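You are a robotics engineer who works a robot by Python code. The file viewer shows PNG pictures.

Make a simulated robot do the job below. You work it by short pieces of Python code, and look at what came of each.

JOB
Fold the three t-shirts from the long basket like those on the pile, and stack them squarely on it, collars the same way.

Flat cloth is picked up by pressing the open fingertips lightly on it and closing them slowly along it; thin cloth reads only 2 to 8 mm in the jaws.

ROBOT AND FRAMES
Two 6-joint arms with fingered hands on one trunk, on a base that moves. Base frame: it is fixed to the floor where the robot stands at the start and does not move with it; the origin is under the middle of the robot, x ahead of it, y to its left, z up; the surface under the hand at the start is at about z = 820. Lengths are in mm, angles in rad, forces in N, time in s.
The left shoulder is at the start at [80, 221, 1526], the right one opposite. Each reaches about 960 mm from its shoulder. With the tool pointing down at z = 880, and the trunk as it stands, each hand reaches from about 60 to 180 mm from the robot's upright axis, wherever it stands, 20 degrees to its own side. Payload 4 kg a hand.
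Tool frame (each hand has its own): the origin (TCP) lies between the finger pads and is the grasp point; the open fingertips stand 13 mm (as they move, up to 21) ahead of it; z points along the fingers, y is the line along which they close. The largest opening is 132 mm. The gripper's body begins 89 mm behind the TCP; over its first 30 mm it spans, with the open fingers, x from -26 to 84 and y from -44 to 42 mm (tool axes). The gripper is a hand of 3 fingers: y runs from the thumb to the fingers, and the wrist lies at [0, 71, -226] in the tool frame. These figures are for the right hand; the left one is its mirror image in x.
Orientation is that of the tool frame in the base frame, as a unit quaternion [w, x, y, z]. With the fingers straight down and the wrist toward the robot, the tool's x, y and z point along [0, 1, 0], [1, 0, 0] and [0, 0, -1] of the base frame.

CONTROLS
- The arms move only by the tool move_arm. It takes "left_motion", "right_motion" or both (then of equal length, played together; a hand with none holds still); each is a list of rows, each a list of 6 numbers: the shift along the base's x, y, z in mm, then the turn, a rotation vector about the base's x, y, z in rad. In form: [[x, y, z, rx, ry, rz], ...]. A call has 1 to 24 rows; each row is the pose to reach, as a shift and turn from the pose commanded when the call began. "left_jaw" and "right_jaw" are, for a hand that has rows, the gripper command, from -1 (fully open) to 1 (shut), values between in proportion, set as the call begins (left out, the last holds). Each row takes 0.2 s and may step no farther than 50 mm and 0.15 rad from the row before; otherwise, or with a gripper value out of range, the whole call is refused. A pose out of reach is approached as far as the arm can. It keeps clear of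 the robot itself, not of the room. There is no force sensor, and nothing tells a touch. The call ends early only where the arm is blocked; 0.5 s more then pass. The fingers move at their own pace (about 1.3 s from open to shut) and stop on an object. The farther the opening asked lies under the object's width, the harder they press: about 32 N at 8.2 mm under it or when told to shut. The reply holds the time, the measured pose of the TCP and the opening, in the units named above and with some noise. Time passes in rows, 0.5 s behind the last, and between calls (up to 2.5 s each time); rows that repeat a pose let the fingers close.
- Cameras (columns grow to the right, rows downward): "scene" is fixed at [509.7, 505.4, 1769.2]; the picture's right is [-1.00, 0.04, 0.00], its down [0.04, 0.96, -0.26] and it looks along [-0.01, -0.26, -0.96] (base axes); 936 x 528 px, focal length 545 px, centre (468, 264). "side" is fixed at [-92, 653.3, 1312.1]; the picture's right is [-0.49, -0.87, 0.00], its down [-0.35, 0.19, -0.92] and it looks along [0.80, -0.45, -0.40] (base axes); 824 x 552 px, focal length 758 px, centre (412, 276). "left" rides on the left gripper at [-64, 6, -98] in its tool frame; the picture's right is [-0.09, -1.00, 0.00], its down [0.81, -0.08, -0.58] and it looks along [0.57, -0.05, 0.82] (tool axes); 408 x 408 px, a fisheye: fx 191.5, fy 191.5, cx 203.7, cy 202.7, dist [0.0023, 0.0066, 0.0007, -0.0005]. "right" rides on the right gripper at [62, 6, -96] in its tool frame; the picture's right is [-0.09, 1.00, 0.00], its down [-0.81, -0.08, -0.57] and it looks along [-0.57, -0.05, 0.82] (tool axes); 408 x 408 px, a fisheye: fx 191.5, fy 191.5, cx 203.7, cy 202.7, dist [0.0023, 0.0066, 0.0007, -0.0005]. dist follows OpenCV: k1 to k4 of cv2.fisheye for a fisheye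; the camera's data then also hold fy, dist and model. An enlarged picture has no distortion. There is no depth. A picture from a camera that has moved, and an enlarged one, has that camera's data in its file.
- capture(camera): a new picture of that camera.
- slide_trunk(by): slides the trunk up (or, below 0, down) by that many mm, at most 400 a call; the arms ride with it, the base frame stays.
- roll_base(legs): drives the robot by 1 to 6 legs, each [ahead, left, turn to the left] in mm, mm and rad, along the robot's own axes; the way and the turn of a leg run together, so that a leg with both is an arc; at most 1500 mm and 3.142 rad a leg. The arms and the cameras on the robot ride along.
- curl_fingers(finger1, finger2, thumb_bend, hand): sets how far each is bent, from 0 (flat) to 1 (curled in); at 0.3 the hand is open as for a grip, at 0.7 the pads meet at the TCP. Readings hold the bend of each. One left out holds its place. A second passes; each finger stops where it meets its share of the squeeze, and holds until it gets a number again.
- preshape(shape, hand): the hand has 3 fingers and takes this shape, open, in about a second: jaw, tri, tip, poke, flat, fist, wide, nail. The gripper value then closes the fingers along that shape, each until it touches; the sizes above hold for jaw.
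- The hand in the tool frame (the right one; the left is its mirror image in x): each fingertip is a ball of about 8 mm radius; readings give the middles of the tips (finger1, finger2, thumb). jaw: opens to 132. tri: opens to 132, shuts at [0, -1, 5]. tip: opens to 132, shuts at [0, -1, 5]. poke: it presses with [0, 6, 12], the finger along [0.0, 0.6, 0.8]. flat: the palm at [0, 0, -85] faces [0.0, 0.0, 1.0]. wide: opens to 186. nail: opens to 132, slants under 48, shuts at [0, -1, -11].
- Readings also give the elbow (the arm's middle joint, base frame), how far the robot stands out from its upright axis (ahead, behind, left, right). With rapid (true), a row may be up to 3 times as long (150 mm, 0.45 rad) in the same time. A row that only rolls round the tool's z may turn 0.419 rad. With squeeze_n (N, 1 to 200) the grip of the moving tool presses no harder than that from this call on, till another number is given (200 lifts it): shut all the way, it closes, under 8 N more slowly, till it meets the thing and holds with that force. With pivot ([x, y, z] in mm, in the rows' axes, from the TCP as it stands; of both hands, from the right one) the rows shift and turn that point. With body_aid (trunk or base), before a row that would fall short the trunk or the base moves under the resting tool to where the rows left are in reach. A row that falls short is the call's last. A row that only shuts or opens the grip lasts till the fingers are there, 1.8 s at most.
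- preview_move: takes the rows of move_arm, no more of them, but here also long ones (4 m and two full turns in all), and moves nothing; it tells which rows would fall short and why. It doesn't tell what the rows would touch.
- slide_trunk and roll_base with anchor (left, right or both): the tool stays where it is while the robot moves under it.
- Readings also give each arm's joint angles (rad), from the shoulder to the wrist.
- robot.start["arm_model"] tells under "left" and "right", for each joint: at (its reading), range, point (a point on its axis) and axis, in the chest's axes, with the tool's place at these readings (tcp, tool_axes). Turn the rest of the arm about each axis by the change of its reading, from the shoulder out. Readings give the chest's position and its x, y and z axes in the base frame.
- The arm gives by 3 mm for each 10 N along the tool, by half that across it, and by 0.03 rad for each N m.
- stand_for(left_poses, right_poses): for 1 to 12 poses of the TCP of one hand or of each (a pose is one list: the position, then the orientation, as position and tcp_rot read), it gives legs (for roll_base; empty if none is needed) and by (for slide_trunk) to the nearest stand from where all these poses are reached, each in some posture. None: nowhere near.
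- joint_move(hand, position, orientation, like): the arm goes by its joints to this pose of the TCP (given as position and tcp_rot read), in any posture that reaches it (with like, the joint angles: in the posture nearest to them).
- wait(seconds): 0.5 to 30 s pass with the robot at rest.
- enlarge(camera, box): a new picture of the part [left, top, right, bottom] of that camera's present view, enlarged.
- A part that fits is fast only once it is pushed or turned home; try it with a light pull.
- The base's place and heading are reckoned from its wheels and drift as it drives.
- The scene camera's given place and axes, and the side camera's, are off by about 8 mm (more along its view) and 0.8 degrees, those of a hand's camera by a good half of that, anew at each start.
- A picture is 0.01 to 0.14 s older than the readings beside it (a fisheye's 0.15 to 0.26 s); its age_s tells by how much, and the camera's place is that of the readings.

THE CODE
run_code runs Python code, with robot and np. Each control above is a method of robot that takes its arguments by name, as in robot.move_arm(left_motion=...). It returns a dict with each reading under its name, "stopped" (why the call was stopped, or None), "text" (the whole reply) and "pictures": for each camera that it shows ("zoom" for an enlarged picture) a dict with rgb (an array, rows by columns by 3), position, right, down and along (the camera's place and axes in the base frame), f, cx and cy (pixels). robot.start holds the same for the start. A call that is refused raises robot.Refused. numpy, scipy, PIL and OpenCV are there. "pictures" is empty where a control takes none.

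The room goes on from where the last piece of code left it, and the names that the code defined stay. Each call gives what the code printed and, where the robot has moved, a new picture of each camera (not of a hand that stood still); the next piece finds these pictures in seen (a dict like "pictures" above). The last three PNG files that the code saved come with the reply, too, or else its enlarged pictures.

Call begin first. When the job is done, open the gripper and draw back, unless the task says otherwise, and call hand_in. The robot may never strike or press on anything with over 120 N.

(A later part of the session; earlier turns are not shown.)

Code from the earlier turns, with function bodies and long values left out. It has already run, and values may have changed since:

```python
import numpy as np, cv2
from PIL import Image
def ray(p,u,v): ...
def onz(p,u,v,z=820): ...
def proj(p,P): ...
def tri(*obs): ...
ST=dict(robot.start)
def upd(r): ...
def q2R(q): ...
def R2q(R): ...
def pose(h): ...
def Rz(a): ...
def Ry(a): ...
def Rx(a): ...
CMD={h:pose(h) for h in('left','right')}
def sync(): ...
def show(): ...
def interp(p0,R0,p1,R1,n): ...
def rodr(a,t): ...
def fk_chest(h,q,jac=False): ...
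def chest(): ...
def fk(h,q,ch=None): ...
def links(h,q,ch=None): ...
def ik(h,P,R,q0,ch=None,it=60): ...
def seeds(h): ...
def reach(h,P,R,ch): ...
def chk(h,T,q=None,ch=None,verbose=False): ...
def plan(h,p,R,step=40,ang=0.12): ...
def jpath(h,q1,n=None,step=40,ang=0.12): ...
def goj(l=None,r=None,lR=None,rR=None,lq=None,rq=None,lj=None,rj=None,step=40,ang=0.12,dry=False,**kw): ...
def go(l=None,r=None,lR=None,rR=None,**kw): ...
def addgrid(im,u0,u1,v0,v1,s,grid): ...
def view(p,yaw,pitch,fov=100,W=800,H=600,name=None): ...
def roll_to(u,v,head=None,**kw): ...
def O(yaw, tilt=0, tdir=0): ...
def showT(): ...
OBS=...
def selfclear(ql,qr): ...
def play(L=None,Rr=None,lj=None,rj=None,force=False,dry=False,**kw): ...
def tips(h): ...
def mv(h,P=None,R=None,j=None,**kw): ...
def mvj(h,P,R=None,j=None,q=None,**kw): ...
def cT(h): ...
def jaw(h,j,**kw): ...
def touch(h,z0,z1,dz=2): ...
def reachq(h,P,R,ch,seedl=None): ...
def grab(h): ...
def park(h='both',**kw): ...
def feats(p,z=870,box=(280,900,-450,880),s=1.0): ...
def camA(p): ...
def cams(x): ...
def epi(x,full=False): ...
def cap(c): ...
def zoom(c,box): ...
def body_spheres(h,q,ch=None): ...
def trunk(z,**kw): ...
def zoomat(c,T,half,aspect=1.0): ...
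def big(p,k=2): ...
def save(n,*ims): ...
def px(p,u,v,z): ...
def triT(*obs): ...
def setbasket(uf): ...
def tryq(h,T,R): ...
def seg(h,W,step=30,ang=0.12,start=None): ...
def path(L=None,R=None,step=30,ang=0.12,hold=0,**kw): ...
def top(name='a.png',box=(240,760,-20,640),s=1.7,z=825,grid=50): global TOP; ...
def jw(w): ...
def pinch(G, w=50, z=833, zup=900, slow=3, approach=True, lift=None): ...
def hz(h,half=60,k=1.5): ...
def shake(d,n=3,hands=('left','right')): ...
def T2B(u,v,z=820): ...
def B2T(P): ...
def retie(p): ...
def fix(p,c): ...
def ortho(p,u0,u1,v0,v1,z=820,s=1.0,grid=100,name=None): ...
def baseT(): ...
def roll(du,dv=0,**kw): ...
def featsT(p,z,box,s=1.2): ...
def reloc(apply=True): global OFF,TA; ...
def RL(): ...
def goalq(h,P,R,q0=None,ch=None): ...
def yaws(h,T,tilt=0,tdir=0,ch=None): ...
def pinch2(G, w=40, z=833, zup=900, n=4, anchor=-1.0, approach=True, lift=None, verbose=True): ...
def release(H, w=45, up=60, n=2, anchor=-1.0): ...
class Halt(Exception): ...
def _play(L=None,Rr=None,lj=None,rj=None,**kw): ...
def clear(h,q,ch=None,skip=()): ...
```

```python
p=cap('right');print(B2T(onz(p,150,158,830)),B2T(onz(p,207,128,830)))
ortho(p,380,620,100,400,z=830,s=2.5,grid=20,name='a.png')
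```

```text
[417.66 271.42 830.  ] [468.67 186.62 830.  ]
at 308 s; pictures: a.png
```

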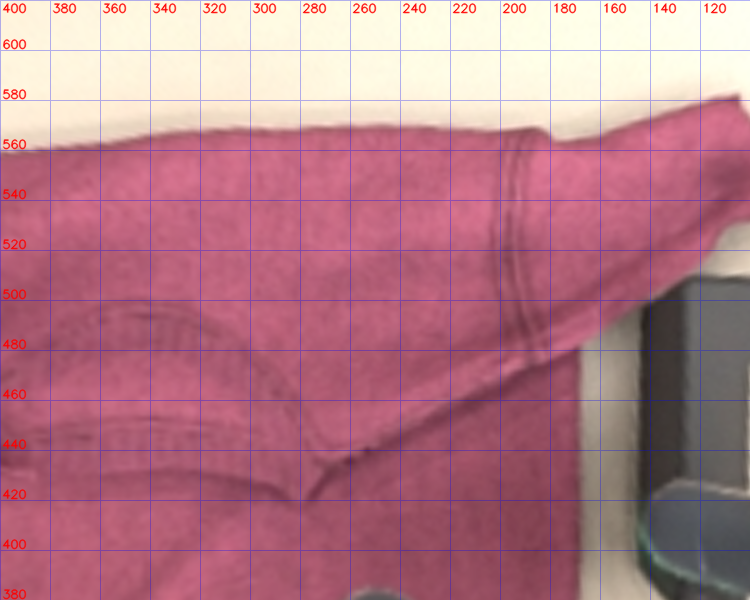

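```python
pinch2({'right':(474,228,O(-63,0))},w=36,z=837,anchor=-0.5,lift=35,zup=910)
save('a.png',hz('right',100,1.2))
trunk(1490,anchor='both');showT()
l=cT('left');r_=cT('right')
path(L=[([520,440,915],O(80,8)),([590,442,925],O(88,15)),([650,442,885],O(90,20)),([682,442,848],O(90,22))],
     R=[([525,230,915],O(-78,8)),([595,230,925],O(-88,15)),([655,230,885],O(-90,20)),([688,230,848],O(-90,22))],step=15)
```

```text
right down [475.6 230.6 837.9] tipz [825.2 824.9 826.2]
right w 10.3 [[12.3, 7.5, 2.2], [-11.8, 8.5, 2.8], [-0.4, -6.5, -0.7]] at [470. 236. 872.]
left T [467.2, 435.6, 874.5] w 4.6 j [0.01, -0.03, 0.0, 1.68, 0.68, -1.88, 1.31]
right T [472.0, 236.2, 870.5] w 10.3 j [-0.3, 0.04, 0.0, 1.59, 0.7, -1.72, 1.48]
baseT [ 42.1 278.1] 0.256 chestz 1489.9 t 319.0
at 324 s; pictures: scene, right, left, side, a.png
```

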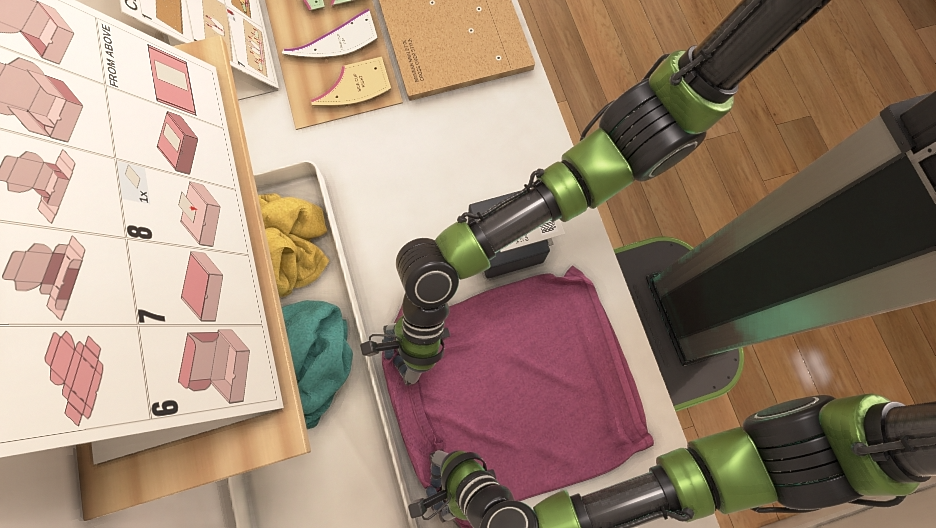

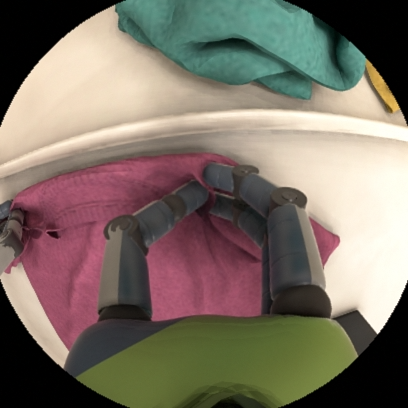

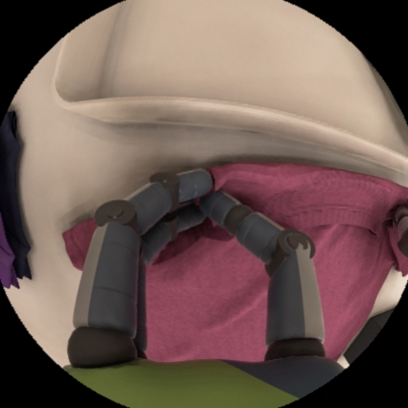

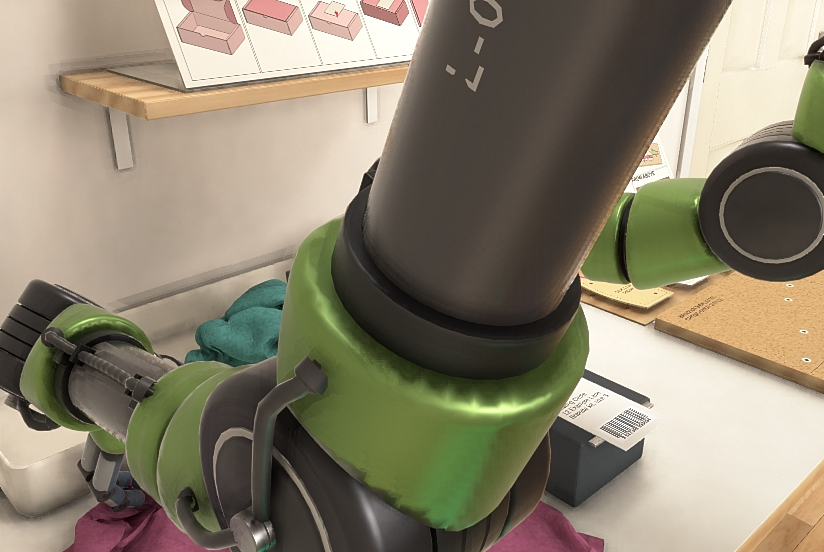

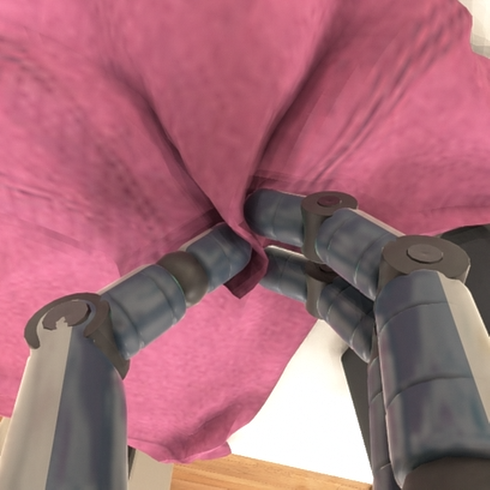

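```python
release(['left','right'],w=40,up=70,anchor=0)
path(L=[([600,480,980],)],R=[([600,190,980],)],step=40)
park();top(box=(230,760,20,640),s=1.7);
```

```text
at 332 s; pictures: scene, right, left, side, a.png
```

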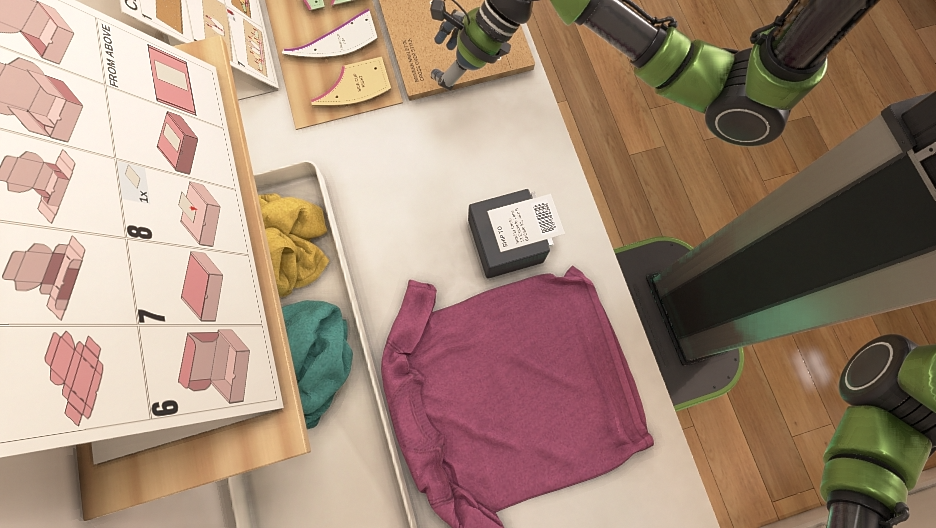

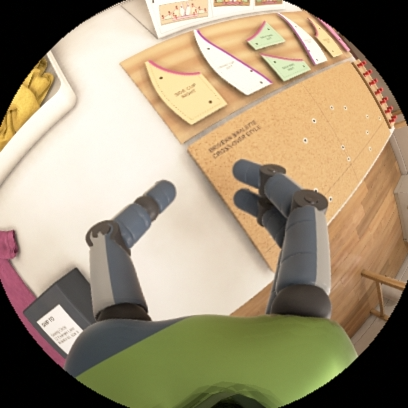

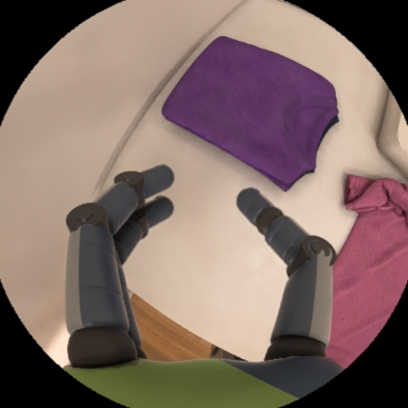

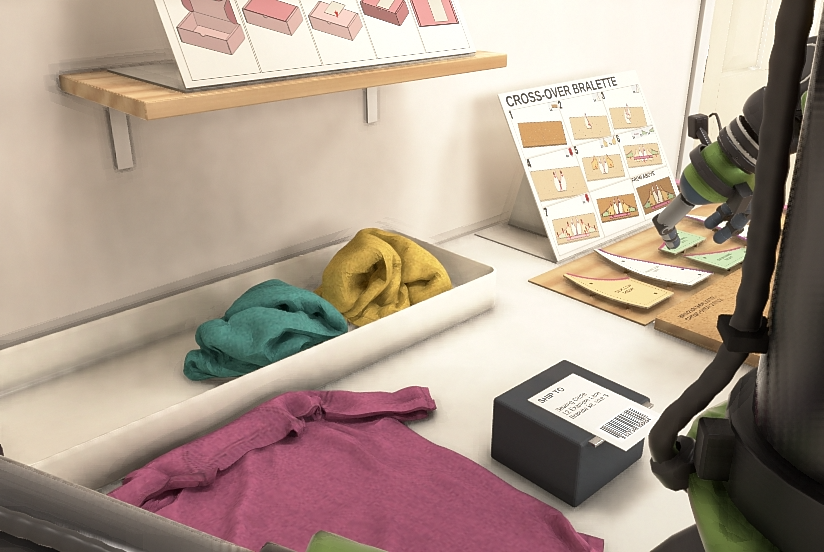

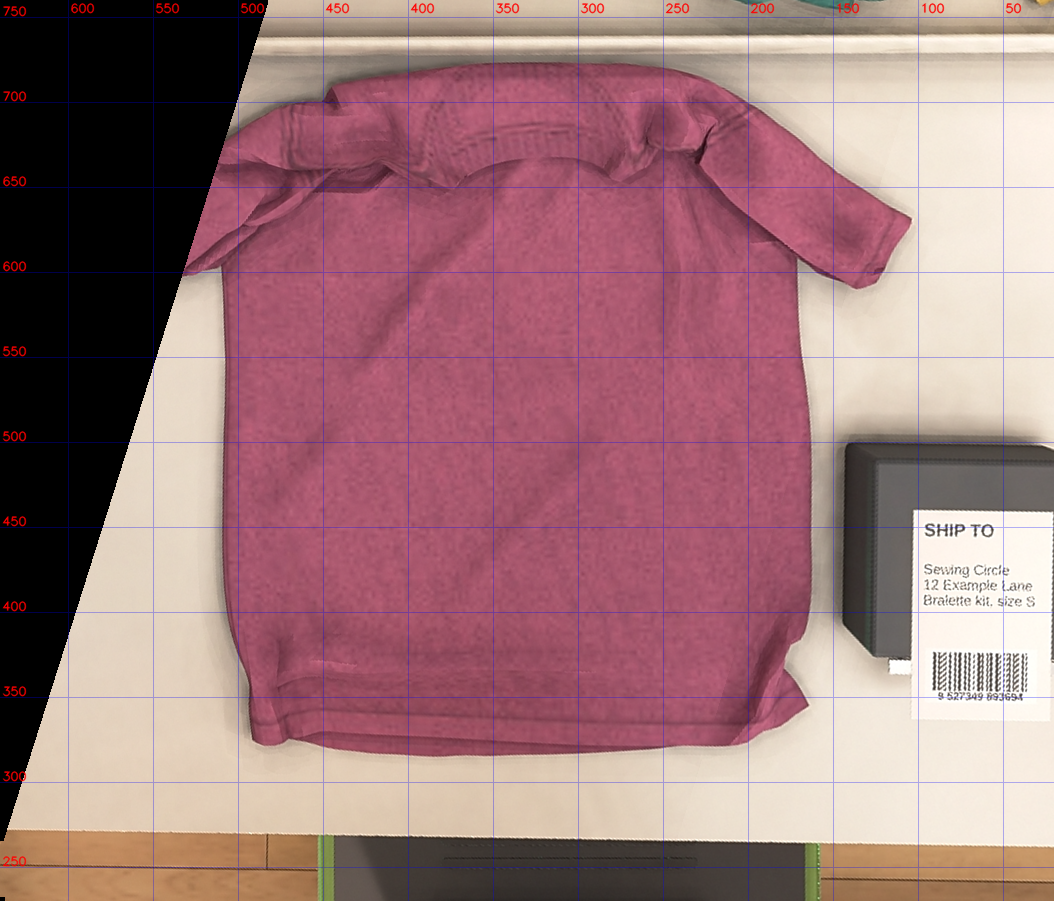

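```python
trunk(1580);roll(-62);RL();showT()
pinch2({'left':(340,478,O(100,0))},w=36,z=833.5,anchor=0,lift=25,zup=900)
pinch2({'right':(345,183,O(-100,0))},w=30,z=833.5,anchor=0,lift=25,zup=930)
save('a.png',hz('left',90,1.3),hz('right',90,1.3))
```

```text
reloc [-1.1968, -1.0511, 0.0045] at [ 657.66 -314.75] n 31 inl 17 med 1.8741400633349223
left T [439.8, 720.6, 1081.2] w 38.0 j [0.66, -0.17, 0.0, 2.07, 0.6, -1.49, 1.19]
right T [561.1, -128.8, 1062.7] w 37.2 j [0.61, 0.18, 0.0, 1.59, 0.91, -1.7, 0.89]
baseT [-14.5 278. ] 0.254 chestz 1579.1 t 338.1
left down [338.2 476.7 834. ] tipz [821.3 820.2 822.2]
left w 4.6 [[-11.9, 5.9, 3.3], [12.6, 0.8, 1.1], [-0.6, -2.5, -1.3]] at [340. 478. 858.]
clearance (13, 'knuckle', 'printer', 'right', 2) self (204, 'palm', 'palm', 1) margin 0.77
clearance (11, 'knuckle', 'printer', 'right', 2) self (205, 'palm', 'palm', 0) margin 0.90
right down [346.4 185.2 835.9] tipz [822.8 822.6 824.3]
clearance (11, 'knuckle', 'printer', 'right', 0) self (205, 'palm', 'palm', 0) margin 0.93
clearance (10, 'knuckle', 'printer', 'right', 0) self (205, 'palm', 'palm', 0) margin 0.93
clearance (11, 'knuckle', 'printer', 'right', 0) self (205, 'palm', 'palm', 0) margin 0.93
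clearance (10, 'knuckle', 'printer', 'right', 0) self (205, 'palm', 'palm', 0) margin 0.93
clearance (10, 'knuckle', 'printer', 'right', 0) self (204, 'palm', 'palm', 1) margin 0.87
right w 4.1 [[12.0, 6.5, 3.1], [-12.5, -0.4, 0.7], [-0.2, -2.0, -0.4]] at [345. 183. 858.]
at 360 s; pictures: scene, right, left, side, a.png
```

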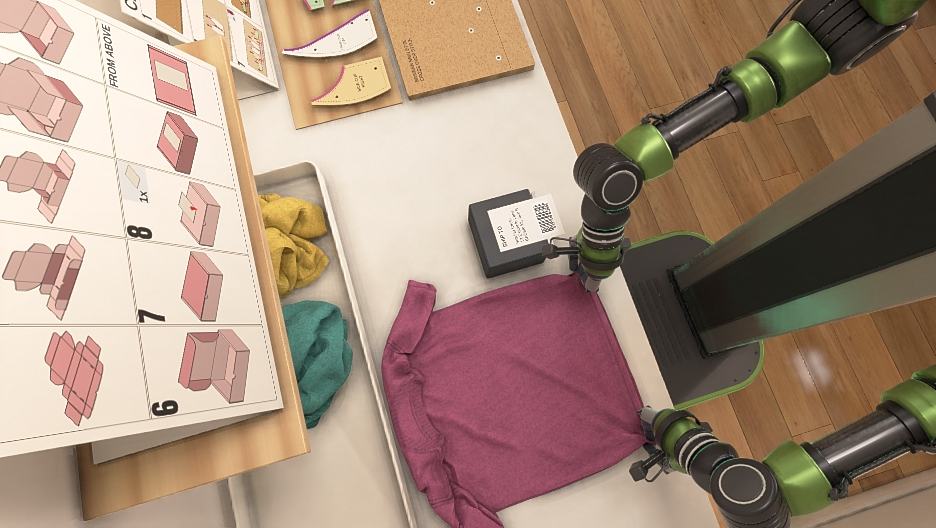

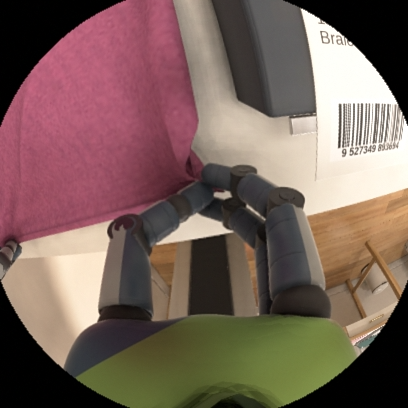

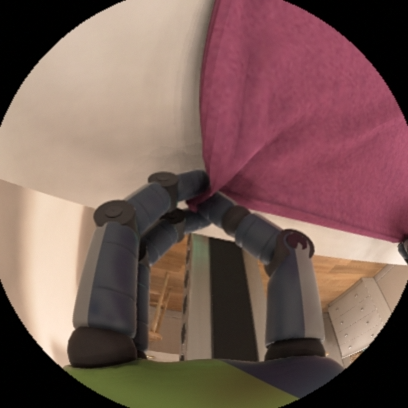

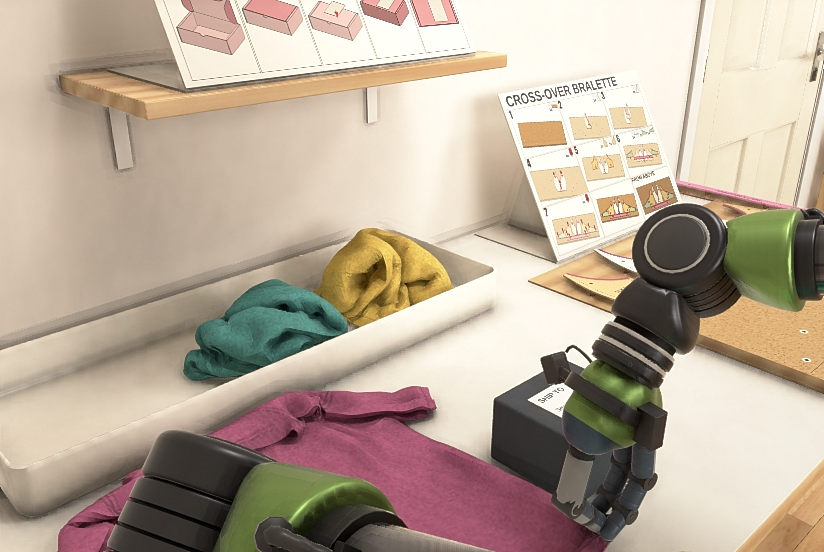

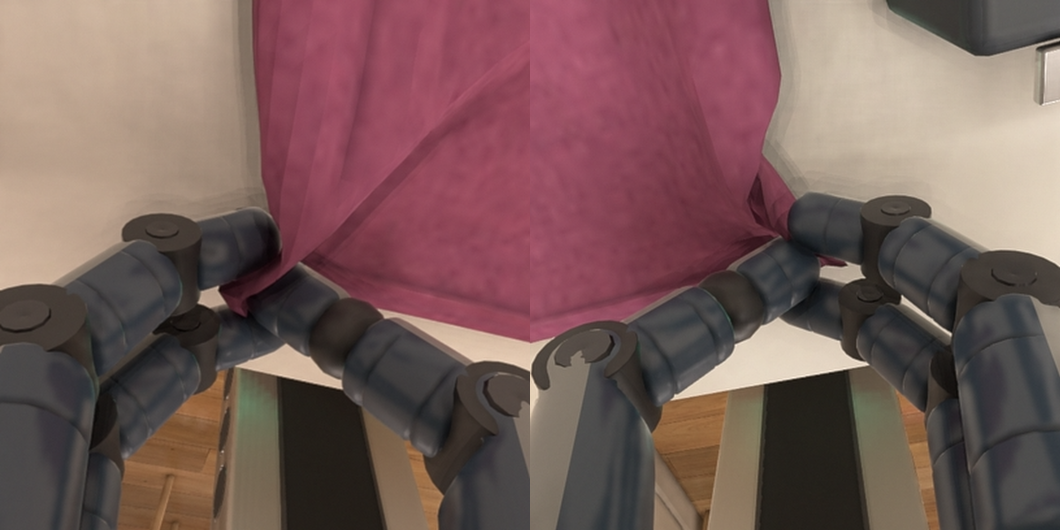

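```python
path(L=[([400,498,960],O(95,15)),([520,500,1150],O(90,48)),([620,500,1365],O(90,78))],
     R=[([402,203,960],O(-95,15)),([520,203,1150],O(-90,48)),([620,203,1365],O(-90,78))],step=30)
print(ST['left_fingertips'],ST['right_fingertips'])
showT()
```

```text
[[-11.9, 5.9, 3.3], [12.6, 0.8, 1.1], [0.0, -1.9, -1.7]] [[11.4, 6.1, 3.1], [-12.5, -0.4, 0.7], [-0.2, -2.0, -0.4]]
left T [616.9, 497.4, 1364.9] w 4.2 j [0.21, 0.06, 0.0, 2.26, 0.98, -1.23, 1.03]
right T [620.1, 206.1, 1364.3] w 3.8 j [-0.23, 0.07, 0.0, 2.24, 0.58, -1.0, 1.28]
baseT [-14.5 278. ] 0.254 chestz 1580.9 t 366.5
at 367 s; pictures: scene, right, left, side
```

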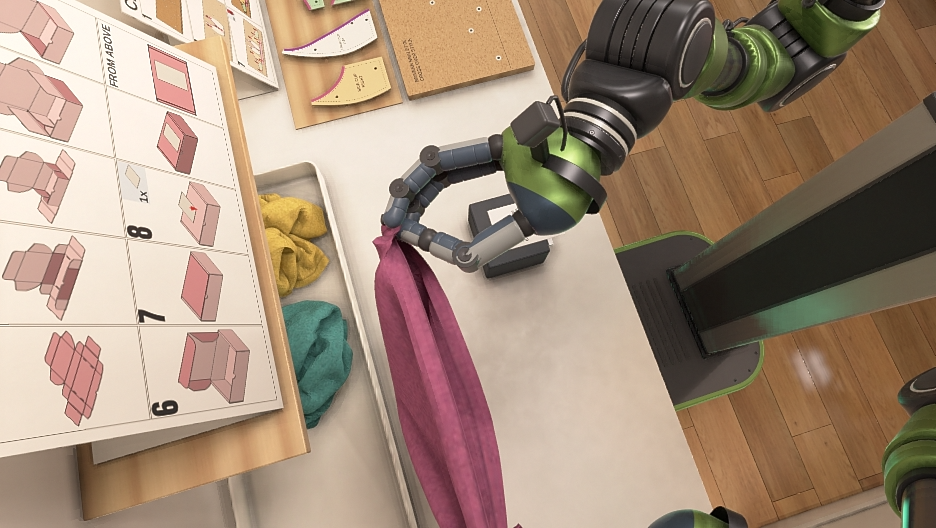

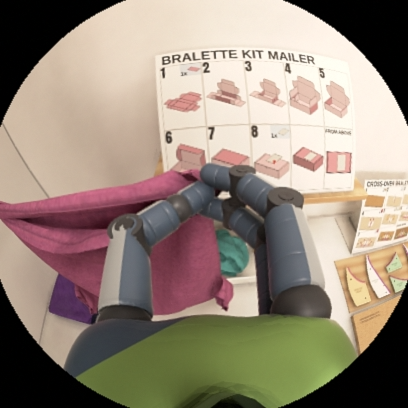

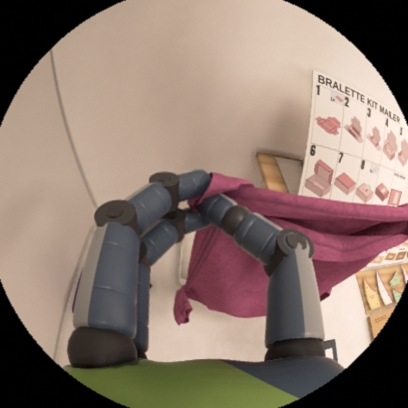

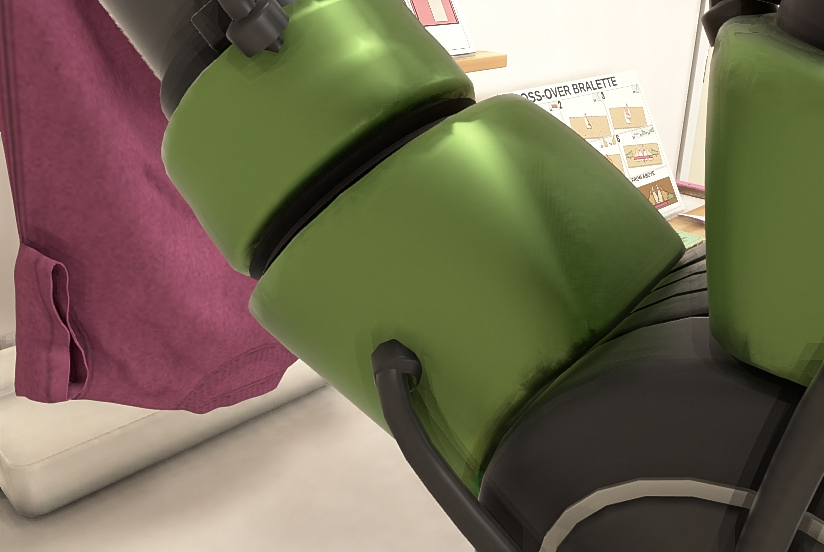

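```python
def both(W,vc,d,yaw=90,**kw):
    return path(L=[([u,vc+d/2,z],O(yaw,t)) for u,z,t in W],R=[([u,vc-d/2,z],O(-yaw,t)) for u,z,t in W],**kw)
both([(715,1365,78)],345,305,step=15,hold=4)
both([(715,1305,72)],345,305,step=15,hold=2)
s1=cap('side')
both([(695,1272,68),(650,1225,62)],345,305,step=12)
s2=cap('side')
save('a.png',s1['rgb'][150:,:450],s2['rgb'][150:,:450])
```

```text
at 378 s; pictures: scene, right, left, side, a.png
```

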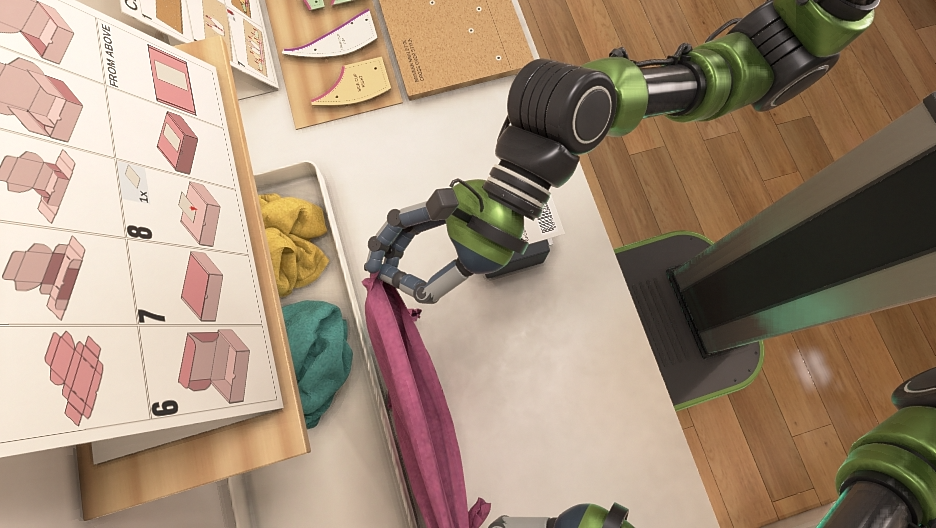

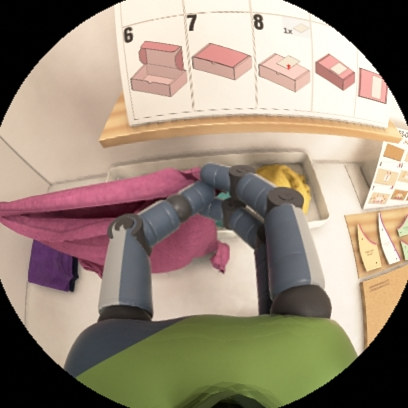

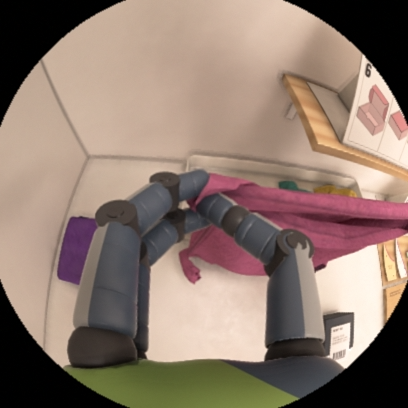

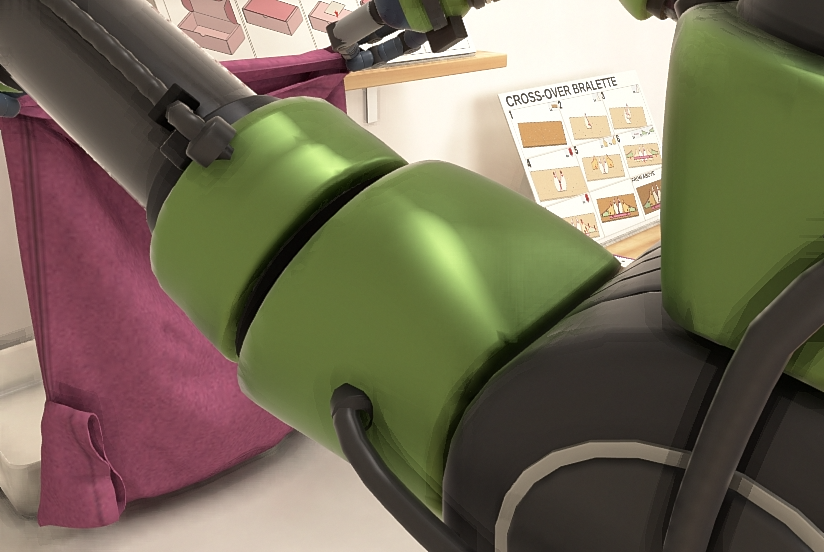

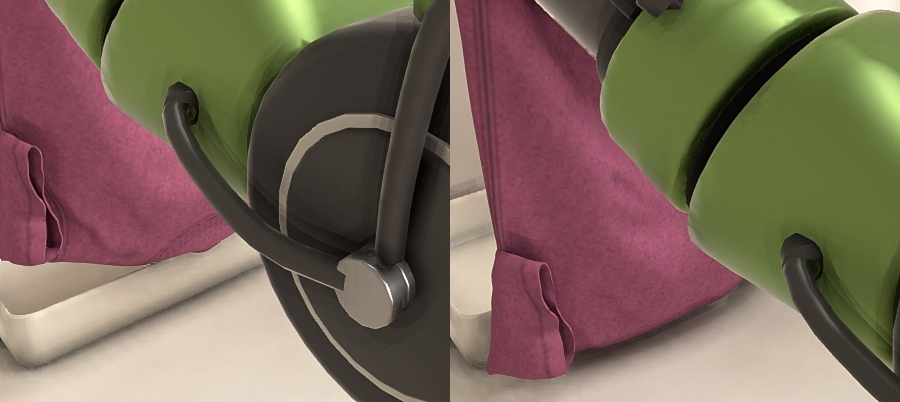

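```python
both([(560,1150,52)],345,305,step=12)
s2=cap('side');l2=cap('left');r2=cap('right')
both([(470,1065,40)],345,305,step=12)
save('a.png',s2['rgb'][144:,:450],l2['rgb'],r2['rgb'])
```

```text
at 386 s; pictures: scene, right, left, side, a.png
```

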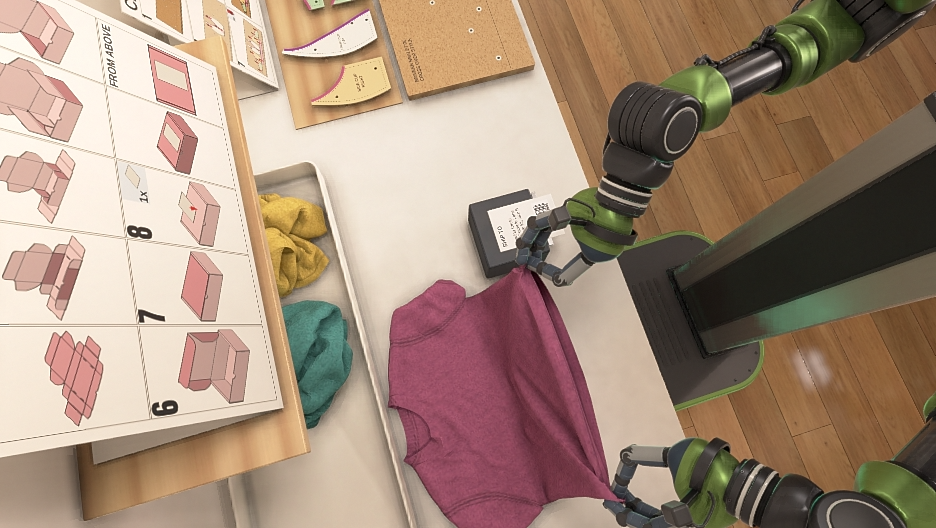

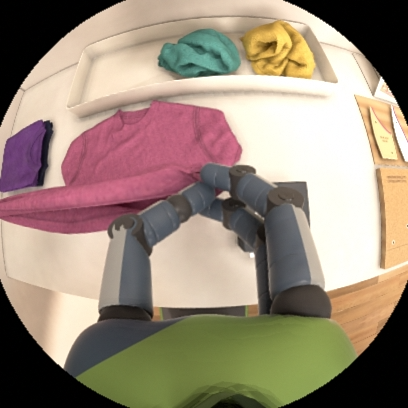

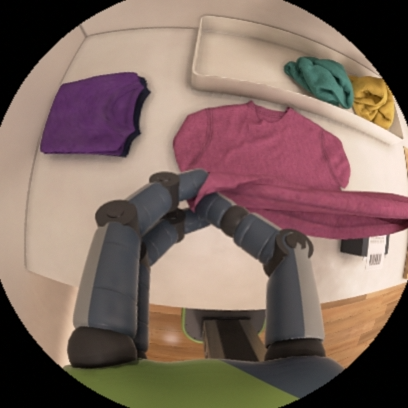

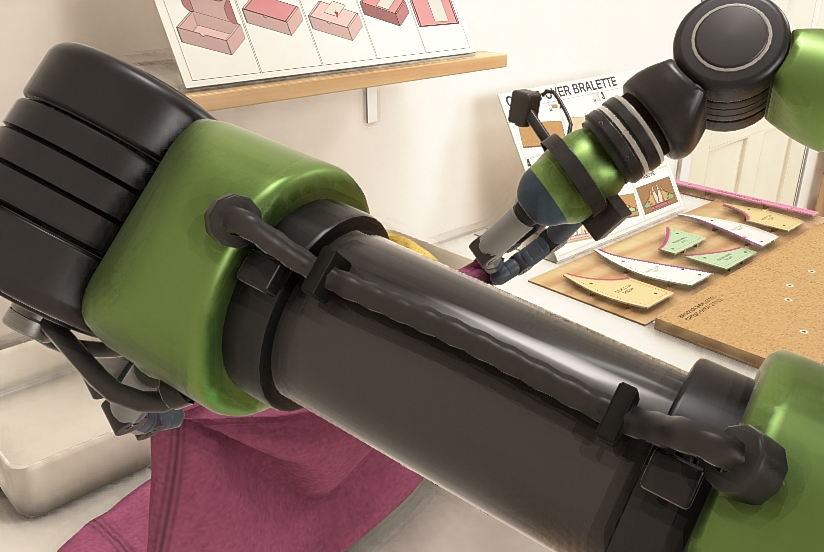

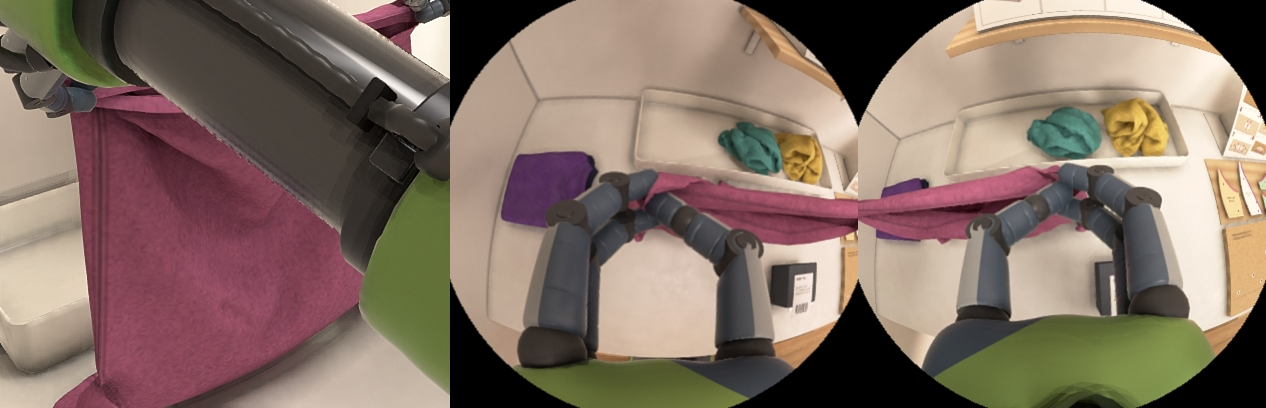

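```python
both([(370,965,25),(300,890,12),(262,846,5)],345,308,step=12)
release(['left','right'],w=36,up=60,anchor=-0.5)
path(L=[([380,540,1000],O(90,20))],R=[([380,170,1000],O(-90,20))],step=40)
park(lj=-1,rj=-1)
def top2(name='a.png',box=(220,760,20,680),s=1.6,z=825,grid=50,pose_=([520,520,1120],O(90,38))):
    a=top(None,box,s,z,0)
    mvj('left',*pose_,step=48,ang=.14);upd(robot.wait(seconds=0.5));p=cap('left')
    c=proj(p,np.array([T2B(u,v,z) for u in(300,740) for v in(480,box[3])]));c0=(c.min(0)+c.max(0))/2;hf=(c.max(0)-c.min(0)).max()/2
    b=ortho(zoom('left',[c0[0]-hf,c0[1]-hf,c0[0]+hf,c0[1]+hf]),*box,z=z,s=s,grid=0)
    m=TOP.max(2)==0;a=TOP.copy();a[m]=b[m];a=addgrid(a,*box,s,grid);Image.fromarray(a).save(name)
def addgrid(im,u0,u1,v0,v1,s,grid):
    if not grid: return im
    im=np.ascontiguousarray(im);H,W=im.shape[:2];o=im.copy()
    for u in range(int(np.ceil(u0/grid))*grid,int(u1)+1,grid):
        y=int((u1-u)*s);cv2.line(o,(0,y),(W,y),(0,0,255),1)
    for v in range(int(np.ceil(v0/grid))*grid,int(v1)+1,grid):
        x=int((v1-v)*s);cv2.line(o,(x,0),(x,H),(0,0,255),1)
    im=cv2.addWeighted(im,.72,o,.28,0)
    for u in range(int(np.ceil(u0/grid))*grid,int(u1)+1,grid):
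        cv2.putText(im,str(u),(2,int((u1-u)*s)-2),0,.42,(255,0,0),1,cv2.LINE_AA)
    for v in range(int(np.ceil(v0/grid))*grid,int(v1)+1,grid):
        cv2.putText(im,str(v),(int((v1-v)*s)+2,12),0,.42,(255,0,0),1,cv2.LINE_AA)
    return im
top2(pose_=([560,560,1120],O(90,40)))
```

```text
clearance (0, 'elbow', 'column', 'left', 21) self (215, 'palm', 'palm', 0) margin 0.52
clearance (0, 'elbow', 'column', 'left', 0) self (227, 'palm', 'palm', 0) margin 0.52
clearance (-1, 'elbow', 'column', 'left', 0) self (236, 'palm', 'palm', 0) margin 0.51
Traceback (most recent call last):
  File "code58", line 3, in <module>
    release(['left','right'],w=36,up=60,anchor=-0.5)
    ~~~~~~~^^^^^^^^^^^^^^^^^^^^^^^^^^^^^^^^^^^^^^^^^
  File "code48", line 11, in release
    play(T.get('left'),T.get('right'),J.get('left'),J.get('right'))
    ~~~~^^^^^^^^^^^^^^^^^^^^^^^^^^^^^^^^^^^^^^^^^^^^^^^^^^^^^^^^^^^
  File "code16", line 34, in play
    if (w[0]<0 or sw[0]<-15) and not force: raise Exception('collision')
                                            ^^^^^^^^^^^^^^^^^^^^^^^^^^^^
Exception: collision
at 397 s; pictures: scene, right, left, side
```

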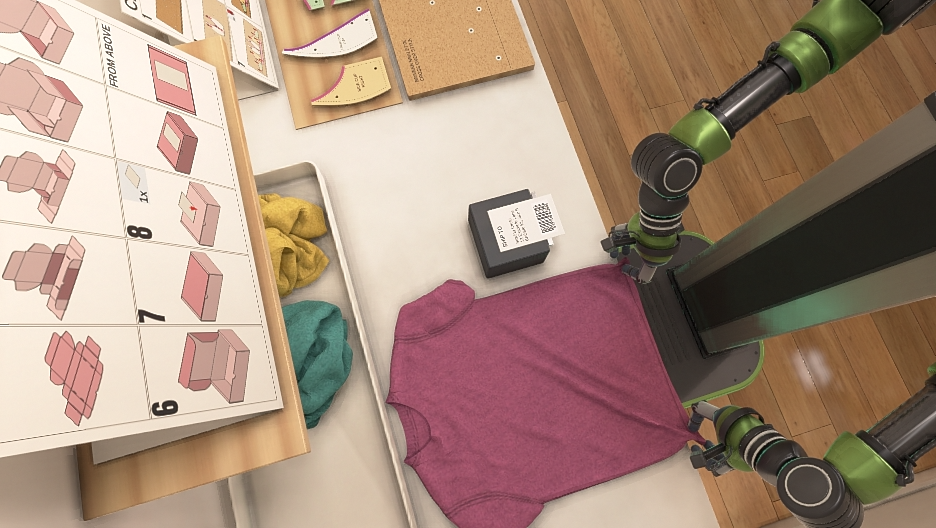

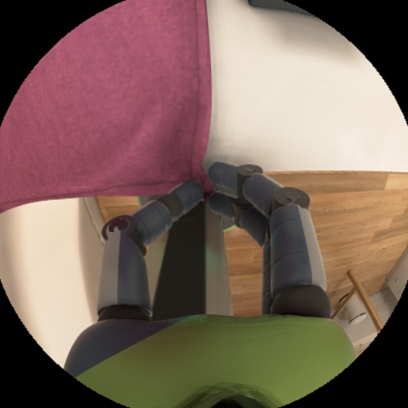

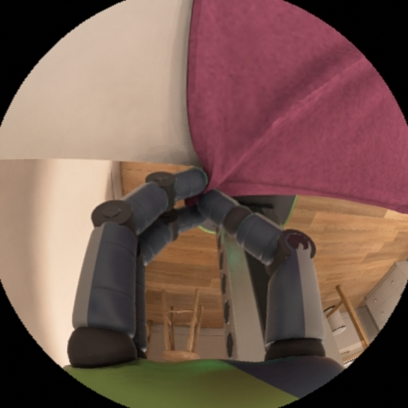

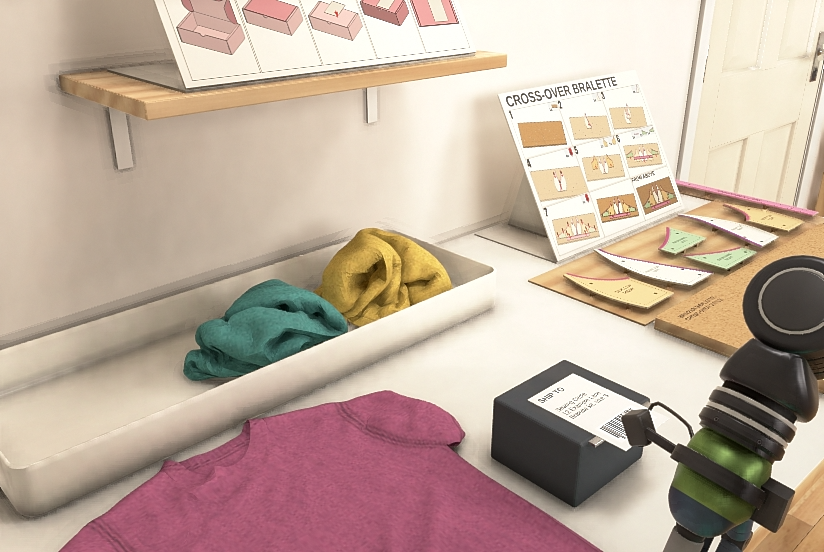

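```python
_clear=clear
def clear(h,q,ch=None,skip=()):
    w=_clear(h,q,ch,skip)
    if w[2]=='column': return (max(w[0],16),)+w[1:]
    return w
upd(robot.move_arm(left_motion=[[0]*6],right_motion=[[0]*6],left_jaw=jw(45),right_jaw=jw(45)))
path(L=[([268,499,890],O(80,0)),([380,520,1000],O(90,15))],R=[([268,191,890],O(-85,0)),([380,190,1000],O(-90,15))],step=30)
park(lj=-1,rj=-1)
def top2(name='a.png',box=(220,760,20,680),s=1.6,z=825,grid=50,pose_=([560,560,1120],O(90,40))):
    a=top(None,box,s,z,0)
    mvj('left',*pose_,step=48,ang=.14);upd(robot.wait(seconds=0.5));p=cap('left')
    c=proj(p,np.array([T2B(u,v,z) for u in(300,740) for v in(480,box[3])]));c0=(c.min(0)+c.max(0))/2;hf=(c.max(0)-c.min(0)).max()/2
    b=ortho(zoom('left',[c0[0]-hf,c0[1]-hf,c0[0]+hf,c0[1]+hf]),*box,z=z,s=s,grid=0)
    m=TOP.max(2)==0;a=TOP.copy();a[m]=b[m];a=addgrid(a,*box,s,grid);Image.fromarray(a).save(name)
def addgrid(im,u0,u1,v0,v1,s,grid):
    if not grid: return im
    im=np.ascontiguousarray(im);H,W=im.shape[:2];o=im.copy()
    for u in range(int(np.ceil(u0/grid))*grid,int(u1)+1,grid):
        y=int((u1-u)*s);cv2.line(o,(0,y),(W,y),(0,0,255),1)
    for v in range(int(np.ceil(v0/grid))*grid,int(v1)+1,grid):
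        x=int((v1-v)*s);cv2.line(o,(x,0),(x,H),(0,0,255),1)
    im=cv2.addWeighted(im,.72,o,.28,0)
    for u in range(int(np.ceil(u0/grid))*grid,int(u1)+1,grid):
        cv2.putText(im,str(u),(2,int((u1-u)*s)-2),0,.42,(255,0,0),1,cv2.LINE_AA)
    for v in range(int(np.ceil(v0/grid))*grid,int(v1)+1,grid):
        cv2.putText(im,str(v),(int((v1-v)*s)+2,12),0,.42,(255,0,0),1,cv2.LINE_AA)
    return im
top2()
```

```text
at 407 s; pictures: scene, right, left, side, a.png
```

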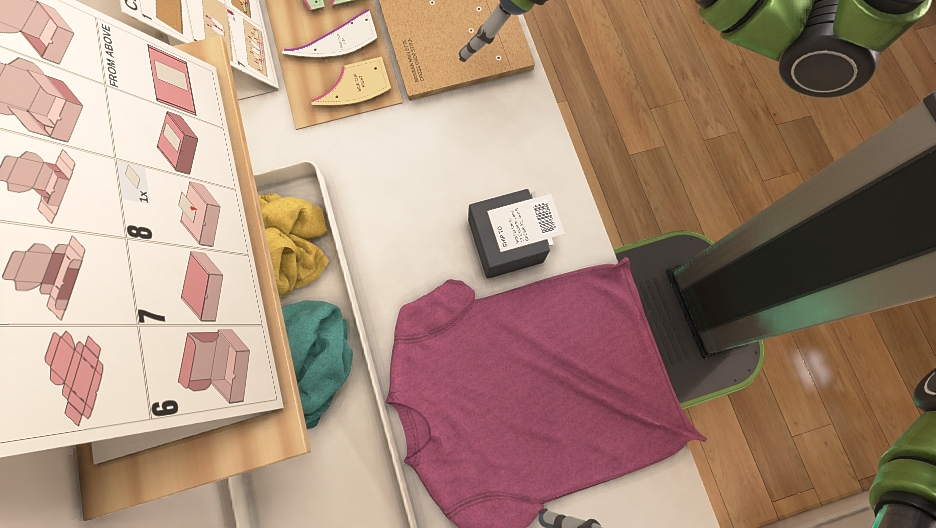

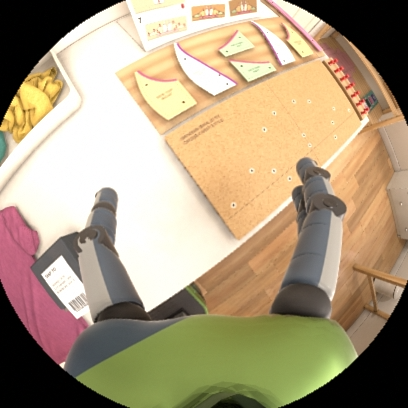

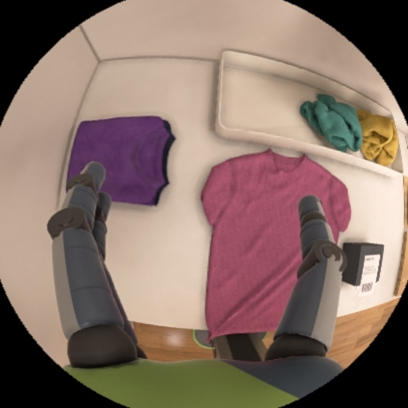

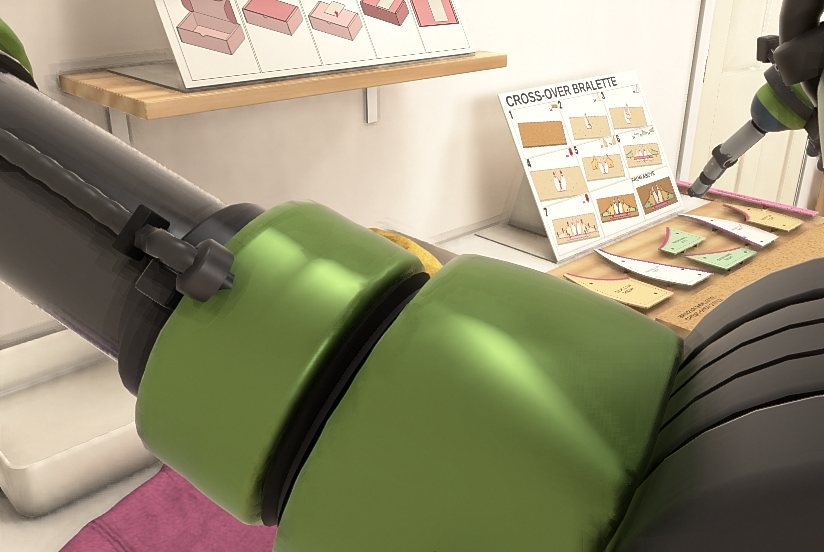

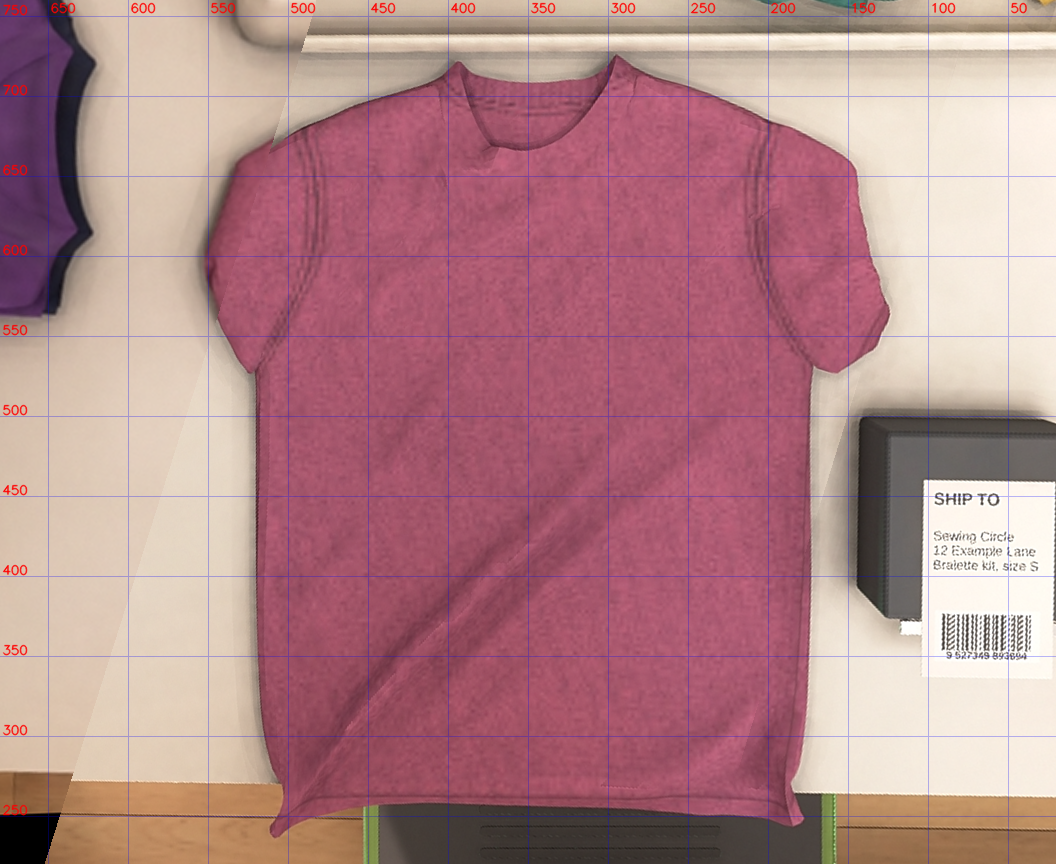

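```python
park('left')
mvj('right',[640,345,940],O(-90,40))
za=zoomat('right',[690,345,826],55)
mvj('right',[590,345,880],O(-90,55))
zb=zoomat('right',[690,345,826],50)
zs=zoomat('scene',[690,345,826],45)
save('a.png',big(za,1.8),big(zb,1.8))
```

```text
at 415 s; pictures: scene, right, left, side, a.png
```

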